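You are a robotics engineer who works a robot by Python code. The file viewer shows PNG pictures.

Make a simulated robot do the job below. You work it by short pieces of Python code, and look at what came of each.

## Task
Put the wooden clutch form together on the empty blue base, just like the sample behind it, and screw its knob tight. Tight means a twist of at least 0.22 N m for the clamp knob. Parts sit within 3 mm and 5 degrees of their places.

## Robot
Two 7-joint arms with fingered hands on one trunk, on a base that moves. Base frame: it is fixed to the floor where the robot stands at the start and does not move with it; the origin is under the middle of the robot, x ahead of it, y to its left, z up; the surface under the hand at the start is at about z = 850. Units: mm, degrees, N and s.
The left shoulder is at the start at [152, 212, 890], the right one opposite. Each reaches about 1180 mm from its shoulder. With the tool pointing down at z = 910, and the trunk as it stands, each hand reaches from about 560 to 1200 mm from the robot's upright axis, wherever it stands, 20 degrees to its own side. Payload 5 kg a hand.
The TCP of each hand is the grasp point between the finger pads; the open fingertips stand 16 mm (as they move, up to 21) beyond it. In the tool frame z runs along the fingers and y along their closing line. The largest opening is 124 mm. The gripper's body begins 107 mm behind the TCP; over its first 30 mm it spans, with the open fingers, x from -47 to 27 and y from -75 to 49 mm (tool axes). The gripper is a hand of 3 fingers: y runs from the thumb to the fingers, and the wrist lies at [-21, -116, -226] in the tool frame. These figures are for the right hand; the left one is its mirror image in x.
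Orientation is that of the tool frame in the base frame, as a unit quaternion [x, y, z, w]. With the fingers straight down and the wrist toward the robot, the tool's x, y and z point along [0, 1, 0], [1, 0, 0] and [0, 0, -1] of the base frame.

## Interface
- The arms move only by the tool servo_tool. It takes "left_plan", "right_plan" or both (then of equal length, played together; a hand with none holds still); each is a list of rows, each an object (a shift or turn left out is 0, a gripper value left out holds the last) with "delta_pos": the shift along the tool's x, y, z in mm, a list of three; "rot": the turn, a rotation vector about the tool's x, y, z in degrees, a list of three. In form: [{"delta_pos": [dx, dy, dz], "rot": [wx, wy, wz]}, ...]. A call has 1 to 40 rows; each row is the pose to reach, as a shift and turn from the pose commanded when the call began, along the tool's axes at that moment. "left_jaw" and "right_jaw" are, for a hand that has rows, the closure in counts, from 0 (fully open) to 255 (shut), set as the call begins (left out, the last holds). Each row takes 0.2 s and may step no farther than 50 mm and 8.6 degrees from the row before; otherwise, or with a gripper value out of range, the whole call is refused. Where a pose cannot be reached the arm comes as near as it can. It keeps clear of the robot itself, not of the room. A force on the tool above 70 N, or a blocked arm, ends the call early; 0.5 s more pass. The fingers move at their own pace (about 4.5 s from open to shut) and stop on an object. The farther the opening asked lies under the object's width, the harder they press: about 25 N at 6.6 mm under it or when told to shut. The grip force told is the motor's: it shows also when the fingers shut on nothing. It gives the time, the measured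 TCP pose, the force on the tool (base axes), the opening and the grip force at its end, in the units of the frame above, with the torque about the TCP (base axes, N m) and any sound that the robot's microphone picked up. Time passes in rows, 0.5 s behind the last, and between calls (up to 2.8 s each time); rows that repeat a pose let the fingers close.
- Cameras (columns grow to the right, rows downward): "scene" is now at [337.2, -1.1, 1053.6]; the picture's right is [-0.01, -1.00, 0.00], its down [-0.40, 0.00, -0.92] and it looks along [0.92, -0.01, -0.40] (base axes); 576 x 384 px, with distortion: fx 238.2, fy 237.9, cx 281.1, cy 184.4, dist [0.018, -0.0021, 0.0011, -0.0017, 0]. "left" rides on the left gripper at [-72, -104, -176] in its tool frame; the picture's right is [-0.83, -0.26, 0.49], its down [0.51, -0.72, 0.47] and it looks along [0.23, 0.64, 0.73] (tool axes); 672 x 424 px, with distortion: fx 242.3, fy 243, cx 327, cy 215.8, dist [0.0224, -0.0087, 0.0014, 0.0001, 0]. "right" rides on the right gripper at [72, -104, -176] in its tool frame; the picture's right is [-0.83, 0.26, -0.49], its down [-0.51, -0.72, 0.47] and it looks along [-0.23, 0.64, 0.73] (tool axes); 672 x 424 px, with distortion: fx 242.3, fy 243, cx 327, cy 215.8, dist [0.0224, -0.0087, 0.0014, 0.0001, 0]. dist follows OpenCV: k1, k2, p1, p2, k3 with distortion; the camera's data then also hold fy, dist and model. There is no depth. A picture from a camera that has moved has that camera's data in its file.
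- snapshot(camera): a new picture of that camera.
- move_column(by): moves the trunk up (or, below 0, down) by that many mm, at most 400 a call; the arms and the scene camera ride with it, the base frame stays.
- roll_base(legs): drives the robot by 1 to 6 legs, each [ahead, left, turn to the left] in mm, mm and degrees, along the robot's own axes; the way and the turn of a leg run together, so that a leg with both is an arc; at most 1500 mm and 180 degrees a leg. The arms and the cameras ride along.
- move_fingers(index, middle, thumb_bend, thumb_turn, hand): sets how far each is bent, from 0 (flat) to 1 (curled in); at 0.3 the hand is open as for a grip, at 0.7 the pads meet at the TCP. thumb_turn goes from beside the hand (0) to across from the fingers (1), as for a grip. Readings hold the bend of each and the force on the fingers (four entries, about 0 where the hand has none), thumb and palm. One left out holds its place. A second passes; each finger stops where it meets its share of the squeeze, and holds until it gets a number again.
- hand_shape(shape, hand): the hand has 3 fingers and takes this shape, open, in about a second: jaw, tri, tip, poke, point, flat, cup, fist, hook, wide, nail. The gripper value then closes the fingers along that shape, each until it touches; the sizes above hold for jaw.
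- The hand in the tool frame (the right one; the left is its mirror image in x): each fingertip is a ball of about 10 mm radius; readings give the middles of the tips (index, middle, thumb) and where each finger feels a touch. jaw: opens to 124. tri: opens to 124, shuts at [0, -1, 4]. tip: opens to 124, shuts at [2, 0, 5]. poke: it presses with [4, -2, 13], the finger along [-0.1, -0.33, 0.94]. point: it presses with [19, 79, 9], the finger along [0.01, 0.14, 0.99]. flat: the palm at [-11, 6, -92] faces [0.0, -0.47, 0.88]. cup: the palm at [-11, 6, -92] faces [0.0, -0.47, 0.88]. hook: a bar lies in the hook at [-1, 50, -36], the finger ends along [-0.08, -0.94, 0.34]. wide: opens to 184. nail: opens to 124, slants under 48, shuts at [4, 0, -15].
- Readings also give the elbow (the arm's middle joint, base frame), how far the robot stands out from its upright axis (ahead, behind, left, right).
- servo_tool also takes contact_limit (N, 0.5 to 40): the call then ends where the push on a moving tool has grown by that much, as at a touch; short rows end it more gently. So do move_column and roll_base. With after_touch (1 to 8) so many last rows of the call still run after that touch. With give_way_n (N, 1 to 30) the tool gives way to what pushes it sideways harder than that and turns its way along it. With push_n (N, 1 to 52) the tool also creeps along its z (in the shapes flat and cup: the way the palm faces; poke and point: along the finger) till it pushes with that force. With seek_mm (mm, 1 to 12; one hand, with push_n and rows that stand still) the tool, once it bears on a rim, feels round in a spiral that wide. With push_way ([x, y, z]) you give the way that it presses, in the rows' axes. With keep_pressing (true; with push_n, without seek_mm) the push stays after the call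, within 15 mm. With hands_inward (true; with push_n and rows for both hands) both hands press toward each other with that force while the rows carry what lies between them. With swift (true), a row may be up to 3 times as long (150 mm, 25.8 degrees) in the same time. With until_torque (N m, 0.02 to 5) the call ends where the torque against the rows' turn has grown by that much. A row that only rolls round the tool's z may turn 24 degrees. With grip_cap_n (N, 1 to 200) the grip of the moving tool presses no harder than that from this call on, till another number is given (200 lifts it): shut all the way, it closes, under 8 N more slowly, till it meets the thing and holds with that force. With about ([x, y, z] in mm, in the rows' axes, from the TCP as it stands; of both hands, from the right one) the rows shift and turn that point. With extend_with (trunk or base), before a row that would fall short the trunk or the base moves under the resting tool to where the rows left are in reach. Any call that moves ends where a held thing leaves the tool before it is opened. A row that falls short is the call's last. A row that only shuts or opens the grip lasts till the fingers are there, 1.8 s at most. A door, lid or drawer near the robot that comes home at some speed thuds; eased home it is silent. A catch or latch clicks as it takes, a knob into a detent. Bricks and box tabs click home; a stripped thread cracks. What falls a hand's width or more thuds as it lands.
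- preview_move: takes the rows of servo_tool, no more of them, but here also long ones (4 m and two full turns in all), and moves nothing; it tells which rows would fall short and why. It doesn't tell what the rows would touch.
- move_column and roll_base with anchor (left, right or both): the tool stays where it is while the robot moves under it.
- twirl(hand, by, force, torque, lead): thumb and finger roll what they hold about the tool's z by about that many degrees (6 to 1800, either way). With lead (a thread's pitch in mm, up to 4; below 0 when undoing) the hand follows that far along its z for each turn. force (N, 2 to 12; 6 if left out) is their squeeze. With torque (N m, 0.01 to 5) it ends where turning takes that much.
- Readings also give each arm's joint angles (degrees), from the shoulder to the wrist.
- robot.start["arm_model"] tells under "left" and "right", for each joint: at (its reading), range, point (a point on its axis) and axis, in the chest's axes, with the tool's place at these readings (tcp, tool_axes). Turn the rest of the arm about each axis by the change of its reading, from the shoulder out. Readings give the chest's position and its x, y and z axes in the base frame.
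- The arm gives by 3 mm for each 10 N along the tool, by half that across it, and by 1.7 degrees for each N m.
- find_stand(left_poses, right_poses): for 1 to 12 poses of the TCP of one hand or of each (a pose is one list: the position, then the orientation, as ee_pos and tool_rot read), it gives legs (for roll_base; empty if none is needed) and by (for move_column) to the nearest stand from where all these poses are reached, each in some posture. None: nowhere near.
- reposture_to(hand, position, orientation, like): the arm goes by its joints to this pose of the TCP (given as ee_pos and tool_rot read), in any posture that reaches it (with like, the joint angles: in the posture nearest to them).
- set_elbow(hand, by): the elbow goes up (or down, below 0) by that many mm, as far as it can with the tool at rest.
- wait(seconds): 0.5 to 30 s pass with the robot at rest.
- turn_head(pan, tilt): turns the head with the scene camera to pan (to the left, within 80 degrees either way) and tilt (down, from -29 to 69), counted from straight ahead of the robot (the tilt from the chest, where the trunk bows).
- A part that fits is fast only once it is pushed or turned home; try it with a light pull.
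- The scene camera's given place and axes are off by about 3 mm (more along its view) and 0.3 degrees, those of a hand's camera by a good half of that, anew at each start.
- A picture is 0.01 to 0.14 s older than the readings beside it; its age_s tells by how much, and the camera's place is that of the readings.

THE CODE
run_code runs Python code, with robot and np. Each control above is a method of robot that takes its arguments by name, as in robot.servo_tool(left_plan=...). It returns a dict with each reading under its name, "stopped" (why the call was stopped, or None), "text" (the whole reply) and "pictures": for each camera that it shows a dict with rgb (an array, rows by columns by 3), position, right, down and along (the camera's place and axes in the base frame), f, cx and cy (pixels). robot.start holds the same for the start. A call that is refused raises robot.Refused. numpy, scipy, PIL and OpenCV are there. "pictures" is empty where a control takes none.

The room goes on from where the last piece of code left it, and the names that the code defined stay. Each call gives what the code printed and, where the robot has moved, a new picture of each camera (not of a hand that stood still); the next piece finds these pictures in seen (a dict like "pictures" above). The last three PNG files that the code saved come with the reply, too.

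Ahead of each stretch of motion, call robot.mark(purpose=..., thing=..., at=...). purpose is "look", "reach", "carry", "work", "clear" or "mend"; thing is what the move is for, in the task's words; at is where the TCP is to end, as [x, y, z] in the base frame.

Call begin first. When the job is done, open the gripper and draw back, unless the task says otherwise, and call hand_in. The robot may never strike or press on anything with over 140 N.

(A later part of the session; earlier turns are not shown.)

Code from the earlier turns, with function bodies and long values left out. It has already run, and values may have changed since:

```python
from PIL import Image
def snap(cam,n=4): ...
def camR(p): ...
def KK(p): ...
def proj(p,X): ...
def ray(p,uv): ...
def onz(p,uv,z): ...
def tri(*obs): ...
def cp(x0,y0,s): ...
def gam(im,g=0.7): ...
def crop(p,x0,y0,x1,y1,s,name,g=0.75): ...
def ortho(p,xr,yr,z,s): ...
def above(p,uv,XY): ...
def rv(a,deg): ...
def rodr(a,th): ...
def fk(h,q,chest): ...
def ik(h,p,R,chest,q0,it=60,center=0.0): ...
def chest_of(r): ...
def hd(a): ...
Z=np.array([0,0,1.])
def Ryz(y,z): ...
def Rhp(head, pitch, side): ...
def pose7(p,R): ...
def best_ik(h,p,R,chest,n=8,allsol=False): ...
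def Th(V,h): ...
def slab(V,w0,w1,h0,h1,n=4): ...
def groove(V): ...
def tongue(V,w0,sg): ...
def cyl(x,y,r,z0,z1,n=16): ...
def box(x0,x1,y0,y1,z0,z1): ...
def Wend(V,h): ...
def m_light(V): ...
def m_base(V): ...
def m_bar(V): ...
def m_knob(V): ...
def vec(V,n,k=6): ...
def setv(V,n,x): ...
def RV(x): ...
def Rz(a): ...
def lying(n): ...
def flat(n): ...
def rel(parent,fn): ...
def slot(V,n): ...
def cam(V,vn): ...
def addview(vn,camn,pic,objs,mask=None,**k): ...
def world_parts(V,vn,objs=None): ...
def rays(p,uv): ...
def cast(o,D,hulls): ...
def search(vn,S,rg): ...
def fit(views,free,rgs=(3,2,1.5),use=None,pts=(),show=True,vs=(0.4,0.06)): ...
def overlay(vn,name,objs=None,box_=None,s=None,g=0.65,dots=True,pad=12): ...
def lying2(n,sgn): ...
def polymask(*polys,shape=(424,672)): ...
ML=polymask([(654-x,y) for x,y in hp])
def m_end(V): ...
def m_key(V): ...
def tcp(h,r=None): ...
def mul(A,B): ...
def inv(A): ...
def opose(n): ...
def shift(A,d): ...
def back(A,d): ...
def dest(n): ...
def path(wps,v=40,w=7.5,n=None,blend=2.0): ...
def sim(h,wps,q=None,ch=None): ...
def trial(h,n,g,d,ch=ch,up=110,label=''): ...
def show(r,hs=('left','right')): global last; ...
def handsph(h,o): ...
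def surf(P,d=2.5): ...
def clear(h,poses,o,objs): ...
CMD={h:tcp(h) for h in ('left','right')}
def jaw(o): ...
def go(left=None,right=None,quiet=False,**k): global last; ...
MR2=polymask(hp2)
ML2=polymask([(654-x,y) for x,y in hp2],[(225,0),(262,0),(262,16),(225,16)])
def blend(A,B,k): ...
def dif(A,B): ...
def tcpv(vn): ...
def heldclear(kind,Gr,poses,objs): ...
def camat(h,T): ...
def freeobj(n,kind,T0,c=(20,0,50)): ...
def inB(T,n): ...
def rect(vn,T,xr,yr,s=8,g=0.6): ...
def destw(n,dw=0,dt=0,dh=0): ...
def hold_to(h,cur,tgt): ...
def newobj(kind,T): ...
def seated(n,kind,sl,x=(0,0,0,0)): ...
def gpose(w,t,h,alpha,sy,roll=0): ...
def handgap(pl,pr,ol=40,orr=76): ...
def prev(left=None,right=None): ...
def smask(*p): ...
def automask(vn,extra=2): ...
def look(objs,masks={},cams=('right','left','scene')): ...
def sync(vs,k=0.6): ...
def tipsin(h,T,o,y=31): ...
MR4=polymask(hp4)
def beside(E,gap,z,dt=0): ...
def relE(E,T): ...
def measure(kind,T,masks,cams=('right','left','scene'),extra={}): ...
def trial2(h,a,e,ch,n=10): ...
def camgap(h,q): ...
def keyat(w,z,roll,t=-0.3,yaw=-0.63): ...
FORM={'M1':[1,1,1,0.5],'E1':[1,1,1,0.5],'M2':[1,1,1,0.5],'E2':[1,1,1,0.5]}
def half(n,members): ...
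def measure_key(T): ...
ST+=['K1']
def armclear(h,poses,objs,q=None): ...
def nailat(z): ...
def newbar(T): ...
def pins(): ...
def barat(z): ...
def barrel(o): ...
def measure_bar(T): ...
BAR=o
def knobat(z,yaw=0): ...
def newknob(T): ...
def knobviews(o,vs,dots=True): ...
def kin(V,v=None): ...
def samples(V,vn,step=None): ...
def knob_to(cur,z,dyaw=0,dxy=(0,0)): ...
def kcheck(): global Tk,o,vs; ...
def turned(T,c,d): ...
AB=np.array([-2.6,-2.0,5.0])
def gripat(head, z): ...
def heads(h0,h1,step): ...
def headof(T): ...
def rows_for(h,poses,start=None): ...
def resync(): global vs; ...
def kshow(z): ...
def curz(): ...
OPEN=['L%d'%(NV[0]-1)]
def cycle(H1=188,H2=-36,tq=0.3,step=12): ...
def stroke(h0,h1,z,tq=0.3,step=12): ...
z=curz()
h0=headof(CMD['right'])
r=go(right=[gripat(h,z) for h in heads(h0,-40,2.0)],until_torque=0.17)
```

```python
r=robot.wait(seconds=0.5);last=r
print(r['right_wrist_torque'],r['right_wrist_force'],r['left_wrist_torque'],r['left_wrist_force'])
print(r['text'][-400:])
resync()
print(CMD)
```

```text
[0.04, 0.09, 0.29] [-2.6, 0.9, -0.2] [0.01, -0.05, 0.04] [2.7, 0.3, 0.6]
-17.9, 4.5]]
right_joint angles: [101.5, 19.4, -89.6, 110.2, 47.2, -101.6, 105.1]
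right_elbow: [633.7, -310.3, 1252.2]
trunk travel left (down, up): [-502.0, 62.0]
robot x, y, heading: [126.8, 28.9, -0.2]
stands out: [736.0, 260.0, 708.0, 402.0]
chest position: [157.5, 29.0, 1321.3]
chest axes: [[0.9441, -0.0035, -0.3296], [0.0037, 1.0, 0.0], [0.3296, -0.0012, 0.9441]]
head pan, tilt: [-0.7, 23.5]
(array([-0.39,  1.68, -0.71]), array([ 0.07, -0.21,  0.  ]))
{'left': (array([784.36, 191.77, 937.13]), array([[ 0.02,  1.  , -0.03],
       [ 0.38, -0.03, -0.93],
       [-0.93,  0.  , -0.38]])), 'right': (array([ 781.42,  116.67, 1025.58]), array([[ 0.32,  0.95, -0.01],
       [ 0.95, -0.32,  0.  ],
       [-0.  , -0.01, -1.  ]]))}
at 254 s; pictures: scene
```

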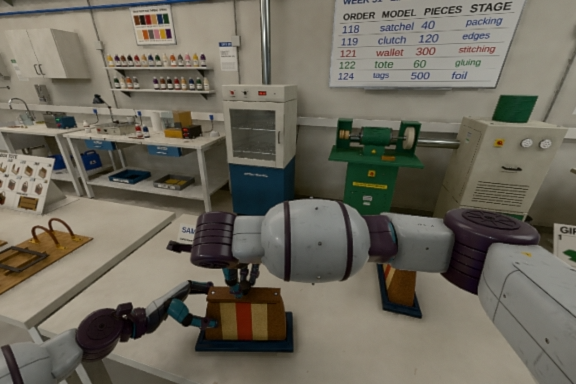

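```python
R0=CMD['right'];L0=CMD['left']
Rw=[R0,shift(R0,[0,0,60]),(np.array([735.,10.,1135.]),Ryz(hd(10),-Z))]
Lw=[L0,back(L0,70),shift(back(L0,120),[-15,0,50])]
pr=path(Rw,v=28,w=6);pl=path(Lw,v=24,w=6,n=len(pr));pr=path(Rw,v=28,w=6,n=len(pl))
pr=[R0]*5+pr;pl=[L0]*5+pl
print(len(pr),len(pl));print([p[0].round(0) for p in pr[5:]]);print([p[0].round(0) for p in pl[5:]])
print(handgap(pl,pr,96,60))
prev(pl,pr)
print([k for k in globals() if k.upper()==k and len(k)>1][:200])
```

```text
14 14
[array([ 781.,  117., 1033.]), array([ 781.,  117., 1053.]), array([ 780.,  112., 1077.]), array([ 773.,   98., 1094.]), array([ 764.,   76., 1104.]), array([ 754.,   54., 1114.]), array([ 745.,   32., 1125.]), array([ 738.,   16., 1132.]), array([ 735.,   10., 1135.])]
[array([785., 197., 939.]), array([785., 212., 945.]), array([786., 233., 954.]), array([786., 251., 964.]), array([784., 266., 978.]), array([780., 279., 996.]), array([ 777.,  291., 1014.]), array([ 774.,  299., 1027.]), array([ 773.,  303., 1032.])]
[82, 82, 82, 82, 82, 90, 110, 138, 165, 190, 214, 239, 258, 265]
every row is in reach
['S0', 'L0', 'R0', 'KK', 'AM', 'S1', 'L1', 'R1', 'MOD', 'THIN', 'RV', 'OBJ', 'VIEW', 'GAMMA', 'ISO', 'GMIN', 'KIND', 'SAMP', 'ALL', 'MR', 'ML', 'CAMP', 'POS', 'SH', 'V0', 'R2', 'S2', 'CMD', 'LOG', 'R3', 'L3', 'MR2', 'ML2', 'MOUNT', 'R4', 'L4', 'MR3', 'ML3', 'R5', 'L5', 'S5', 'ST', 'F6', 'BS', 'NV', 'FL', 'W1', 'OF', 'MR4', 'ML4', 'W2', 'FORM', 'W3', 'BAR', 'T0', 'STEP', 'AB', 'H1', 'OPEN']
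at 254 s; pictures: scene
```

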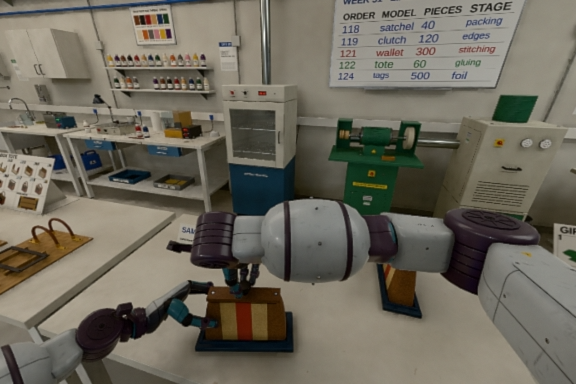

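```python
Rw=[R0,shift(R0,[0,0,55]),(np.array([765.,15.,1120.]),Ryz(hd(15),-Z))]
pr=path(Rw,v=26,w=6.5);pl=path(Lw,v=24,w=6,n=len(pr));pr=path(Rw,v=26,w=6.5,n=len(pl))
pr=[R0]*6+pr;pl=[L0]*6+pl
if prev(pl,pr):
    robot.mark(purpose="clear",thing="clamp knob",at=[float(v) for v in pr[-1][0]])
    r=go(left=pl,right=pr,right_jaw=jaw(70),left_jaw=jaw(96))
    print(r['text'][-300:])
```

```text
every row is in reach
t 259.0 stopped: None
left [773.8, 303.9, 1032.3] F [-0.2, -0.2, 0.1] T [0.0, -0.01, 0.01] w 98.7 gf 0.0 ff [0.0, 0.1, 0.0, 0.1, 0.1, 0.0] 
   tips [[-8.6, 58.4, 5.6], [15.3, 58.2, 4.3], [0.3, -58.8, 4.3]] q [35.9, 71.3, -30.2, 107.3, 133.7, -28.3, 5.7] el [258.7, 688.8, 1159.5]
right [765.4, 15.4, 1119.6] F [-0.7, 0.1, 0.1] T [0.02, 0.02, 0.0] w 67.5 gf 0.0 ff [0.0, 0.0, 0.1, 0.1, 0.0, 0.1] 
   tips [[8.0, 42.9, 5.4], [-16.0, 43.8, 4.4], [-0.6, -46.3, 3.6]] q [107.1, 40.2, -83.3, 122.7, 56.8, -81.2, 68.6] el [562.4, -460.5, 1302.9]
  >> left joints allow a turn about the tool's z of: [180.0, -170.0]
  >> right joints allow a turn about the tool's z of: [110.0, -230.0]
    left meas-cmd [ 0.79  1.04 -0.05] [ 0.06  0.15 -0.08]
    right meas-cmd [ 0.4  0.4 -0.4] [-0.14 -0.18 -0.21]
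110.0, -230.0]
trunk travel left (down, up): [-502.0, 62.0]
robot x, y, heading: [126.8, 28.9, -0.2]
stands out: [736.0, 260.0, 748.0, 572.0]
chest position: [159.6, 28.5, 1320.6]
chest axes: [[0.9434, -0.0035, -0.3317], [0.0037, 1.0, -0.0001], [0.3317, -0.0012, 0.9434]]
head pan, tilt: [-0.7, 23.5]
at 259 s; pictures: scene, right, left
```

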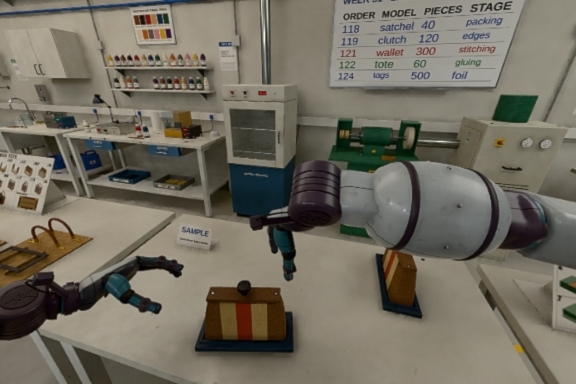

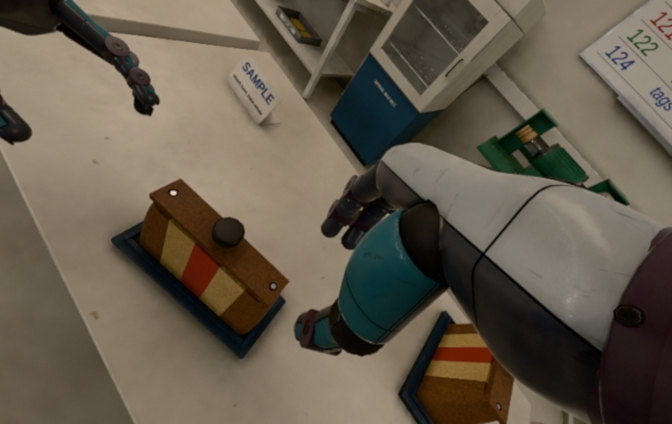

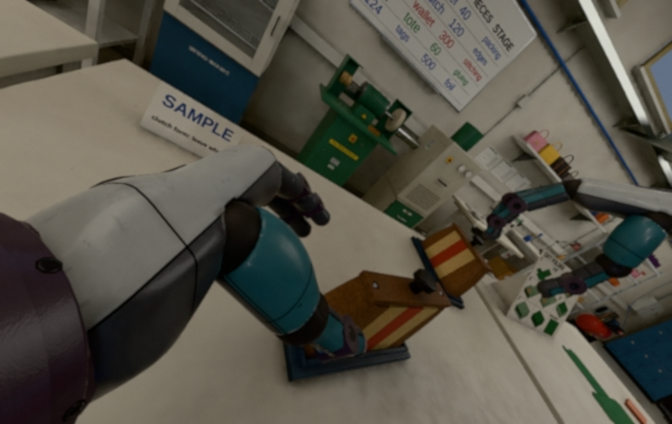

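```python
vs=look(ST,dict(left=ML|ML2,right=MR2|MR4))
fit(vs,{**{n:[1,1,1,0.3] for n in FORM},BAR:[1,1,0.5,0.2,0.2,1]},rgs=(2,1.5,1.2))
from PIL import Image
def avg(c,n=6):
    return np.mean([robot.snapshot(camera=c)['pictures'][c]['rgb'].astype(float) for _ in range(n)],axis=0)
def crop(a,box,s,fn):
    a=(255*(a/255)**0.65).astype(np.uint8);im=Image.fromarray(a).crop(box);im.resize((im.width*s,im.height*s),Image.BICUBIC).save(fn)
crop(avg('right'),(100,165,300,365),5,'f_r.png');crop(avg('left'),(275,215,500,390),5,'f_l.png');crop(avg('scene'),(185,240,435,360),5,'f_s.png')
```

```text
n 2516 med px 0.081
M1 0.06(0.22) -0.73(0.19) 0.53(0.36) 0.44(0.26); E1 0.53(0.24) 0.28(0.27) 0.25(0.83) 0.64(0.28); M2 -0.61(0.20) 0.08(0.18) -0.53(0.29) 0.57(0.25); E2 -0.41(0.21) 0.36(0.18) -0.44(0.32) 1.05(0.28); K1 -0.60(0.23) -0.23(0.16) -1.18(0.34) 0.62(0.26); o59 -0.56(0.19) -0.52(0.20) -1.63(0.25) 0.05(0.14) -0.22(0.19) -0.29(0.10)
at 259 s; pictures: f_r.png, f_l.png, f_s.png
```

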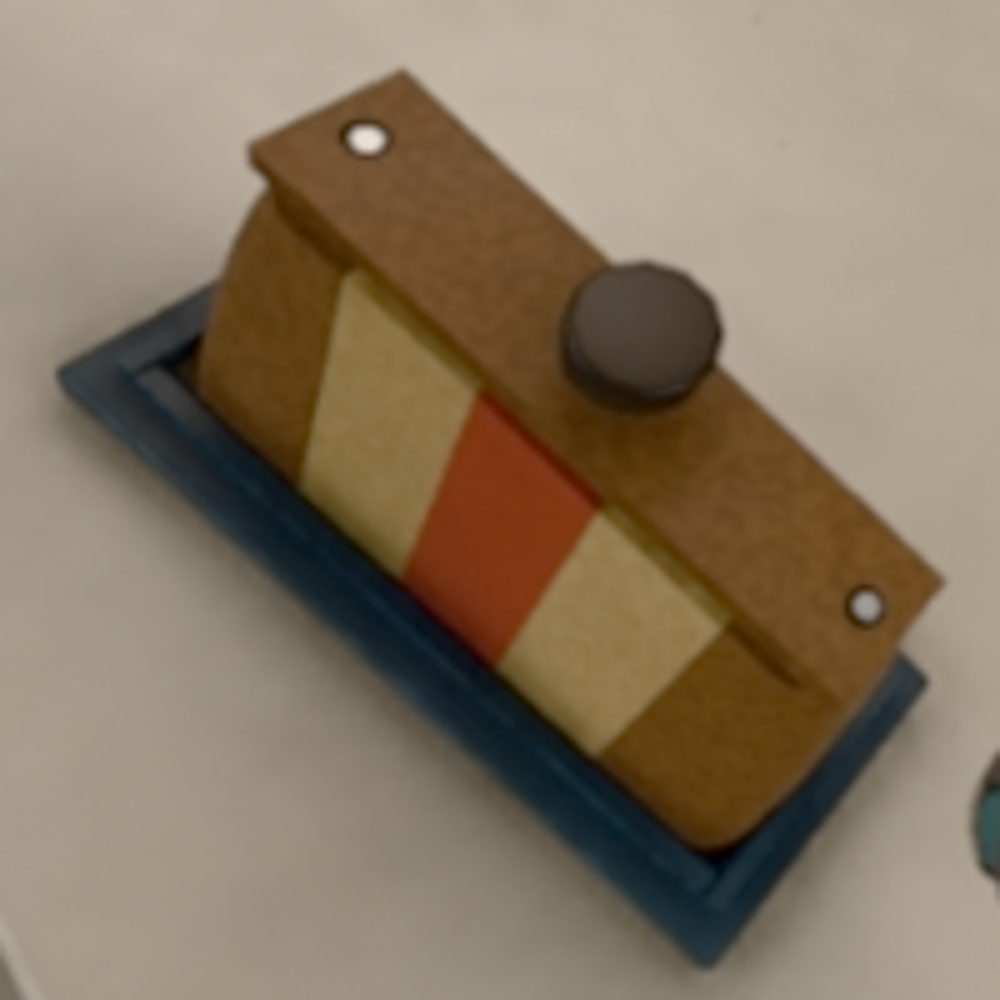

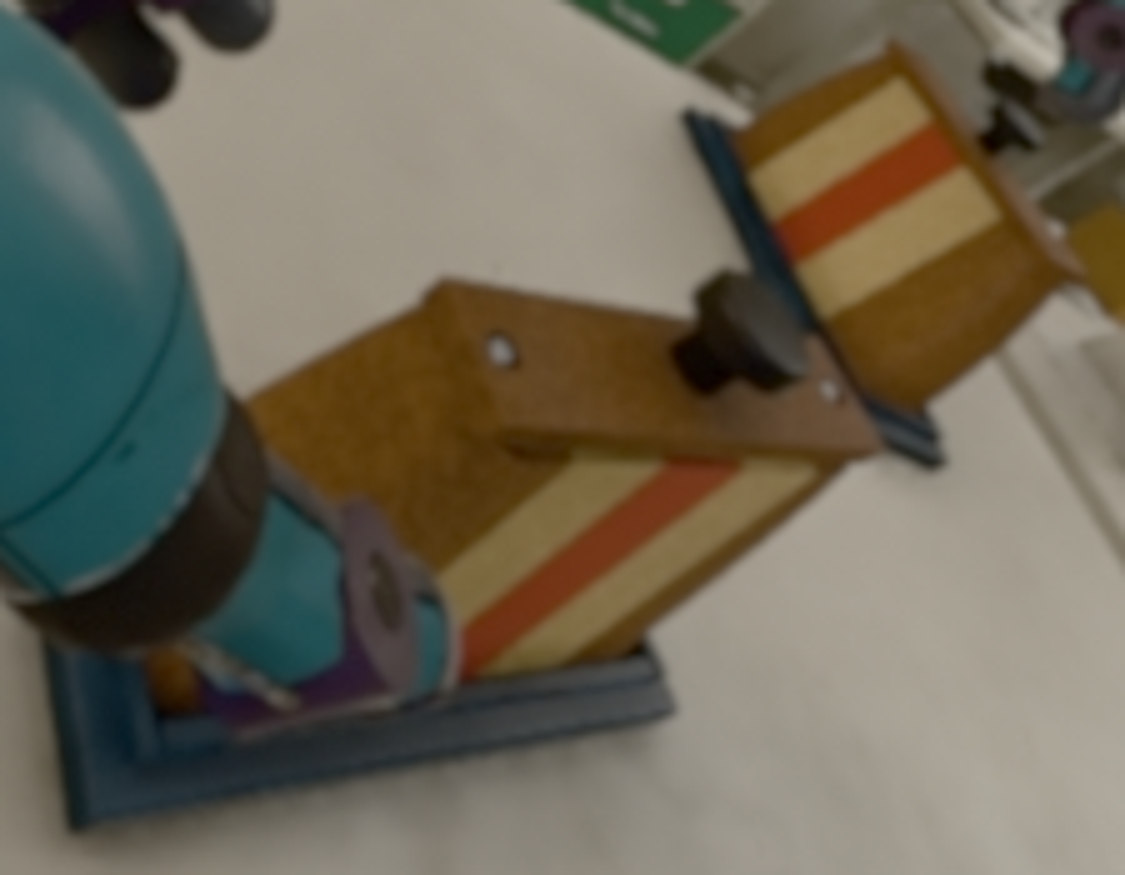

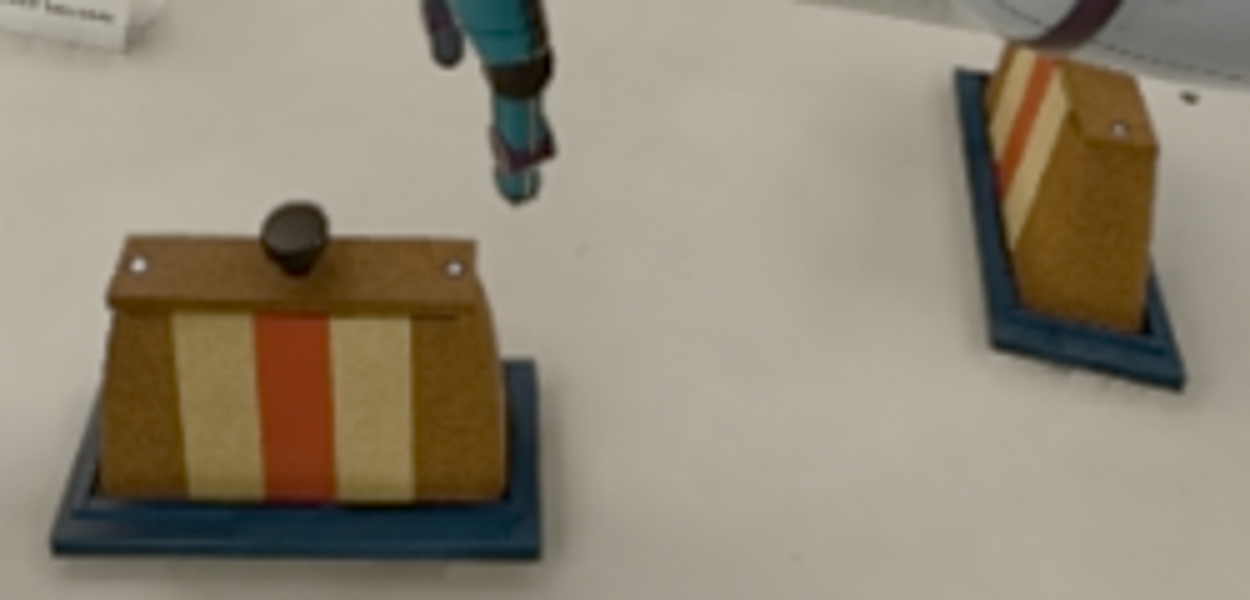

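Request:
hand_in()

```text
Handed in.
```

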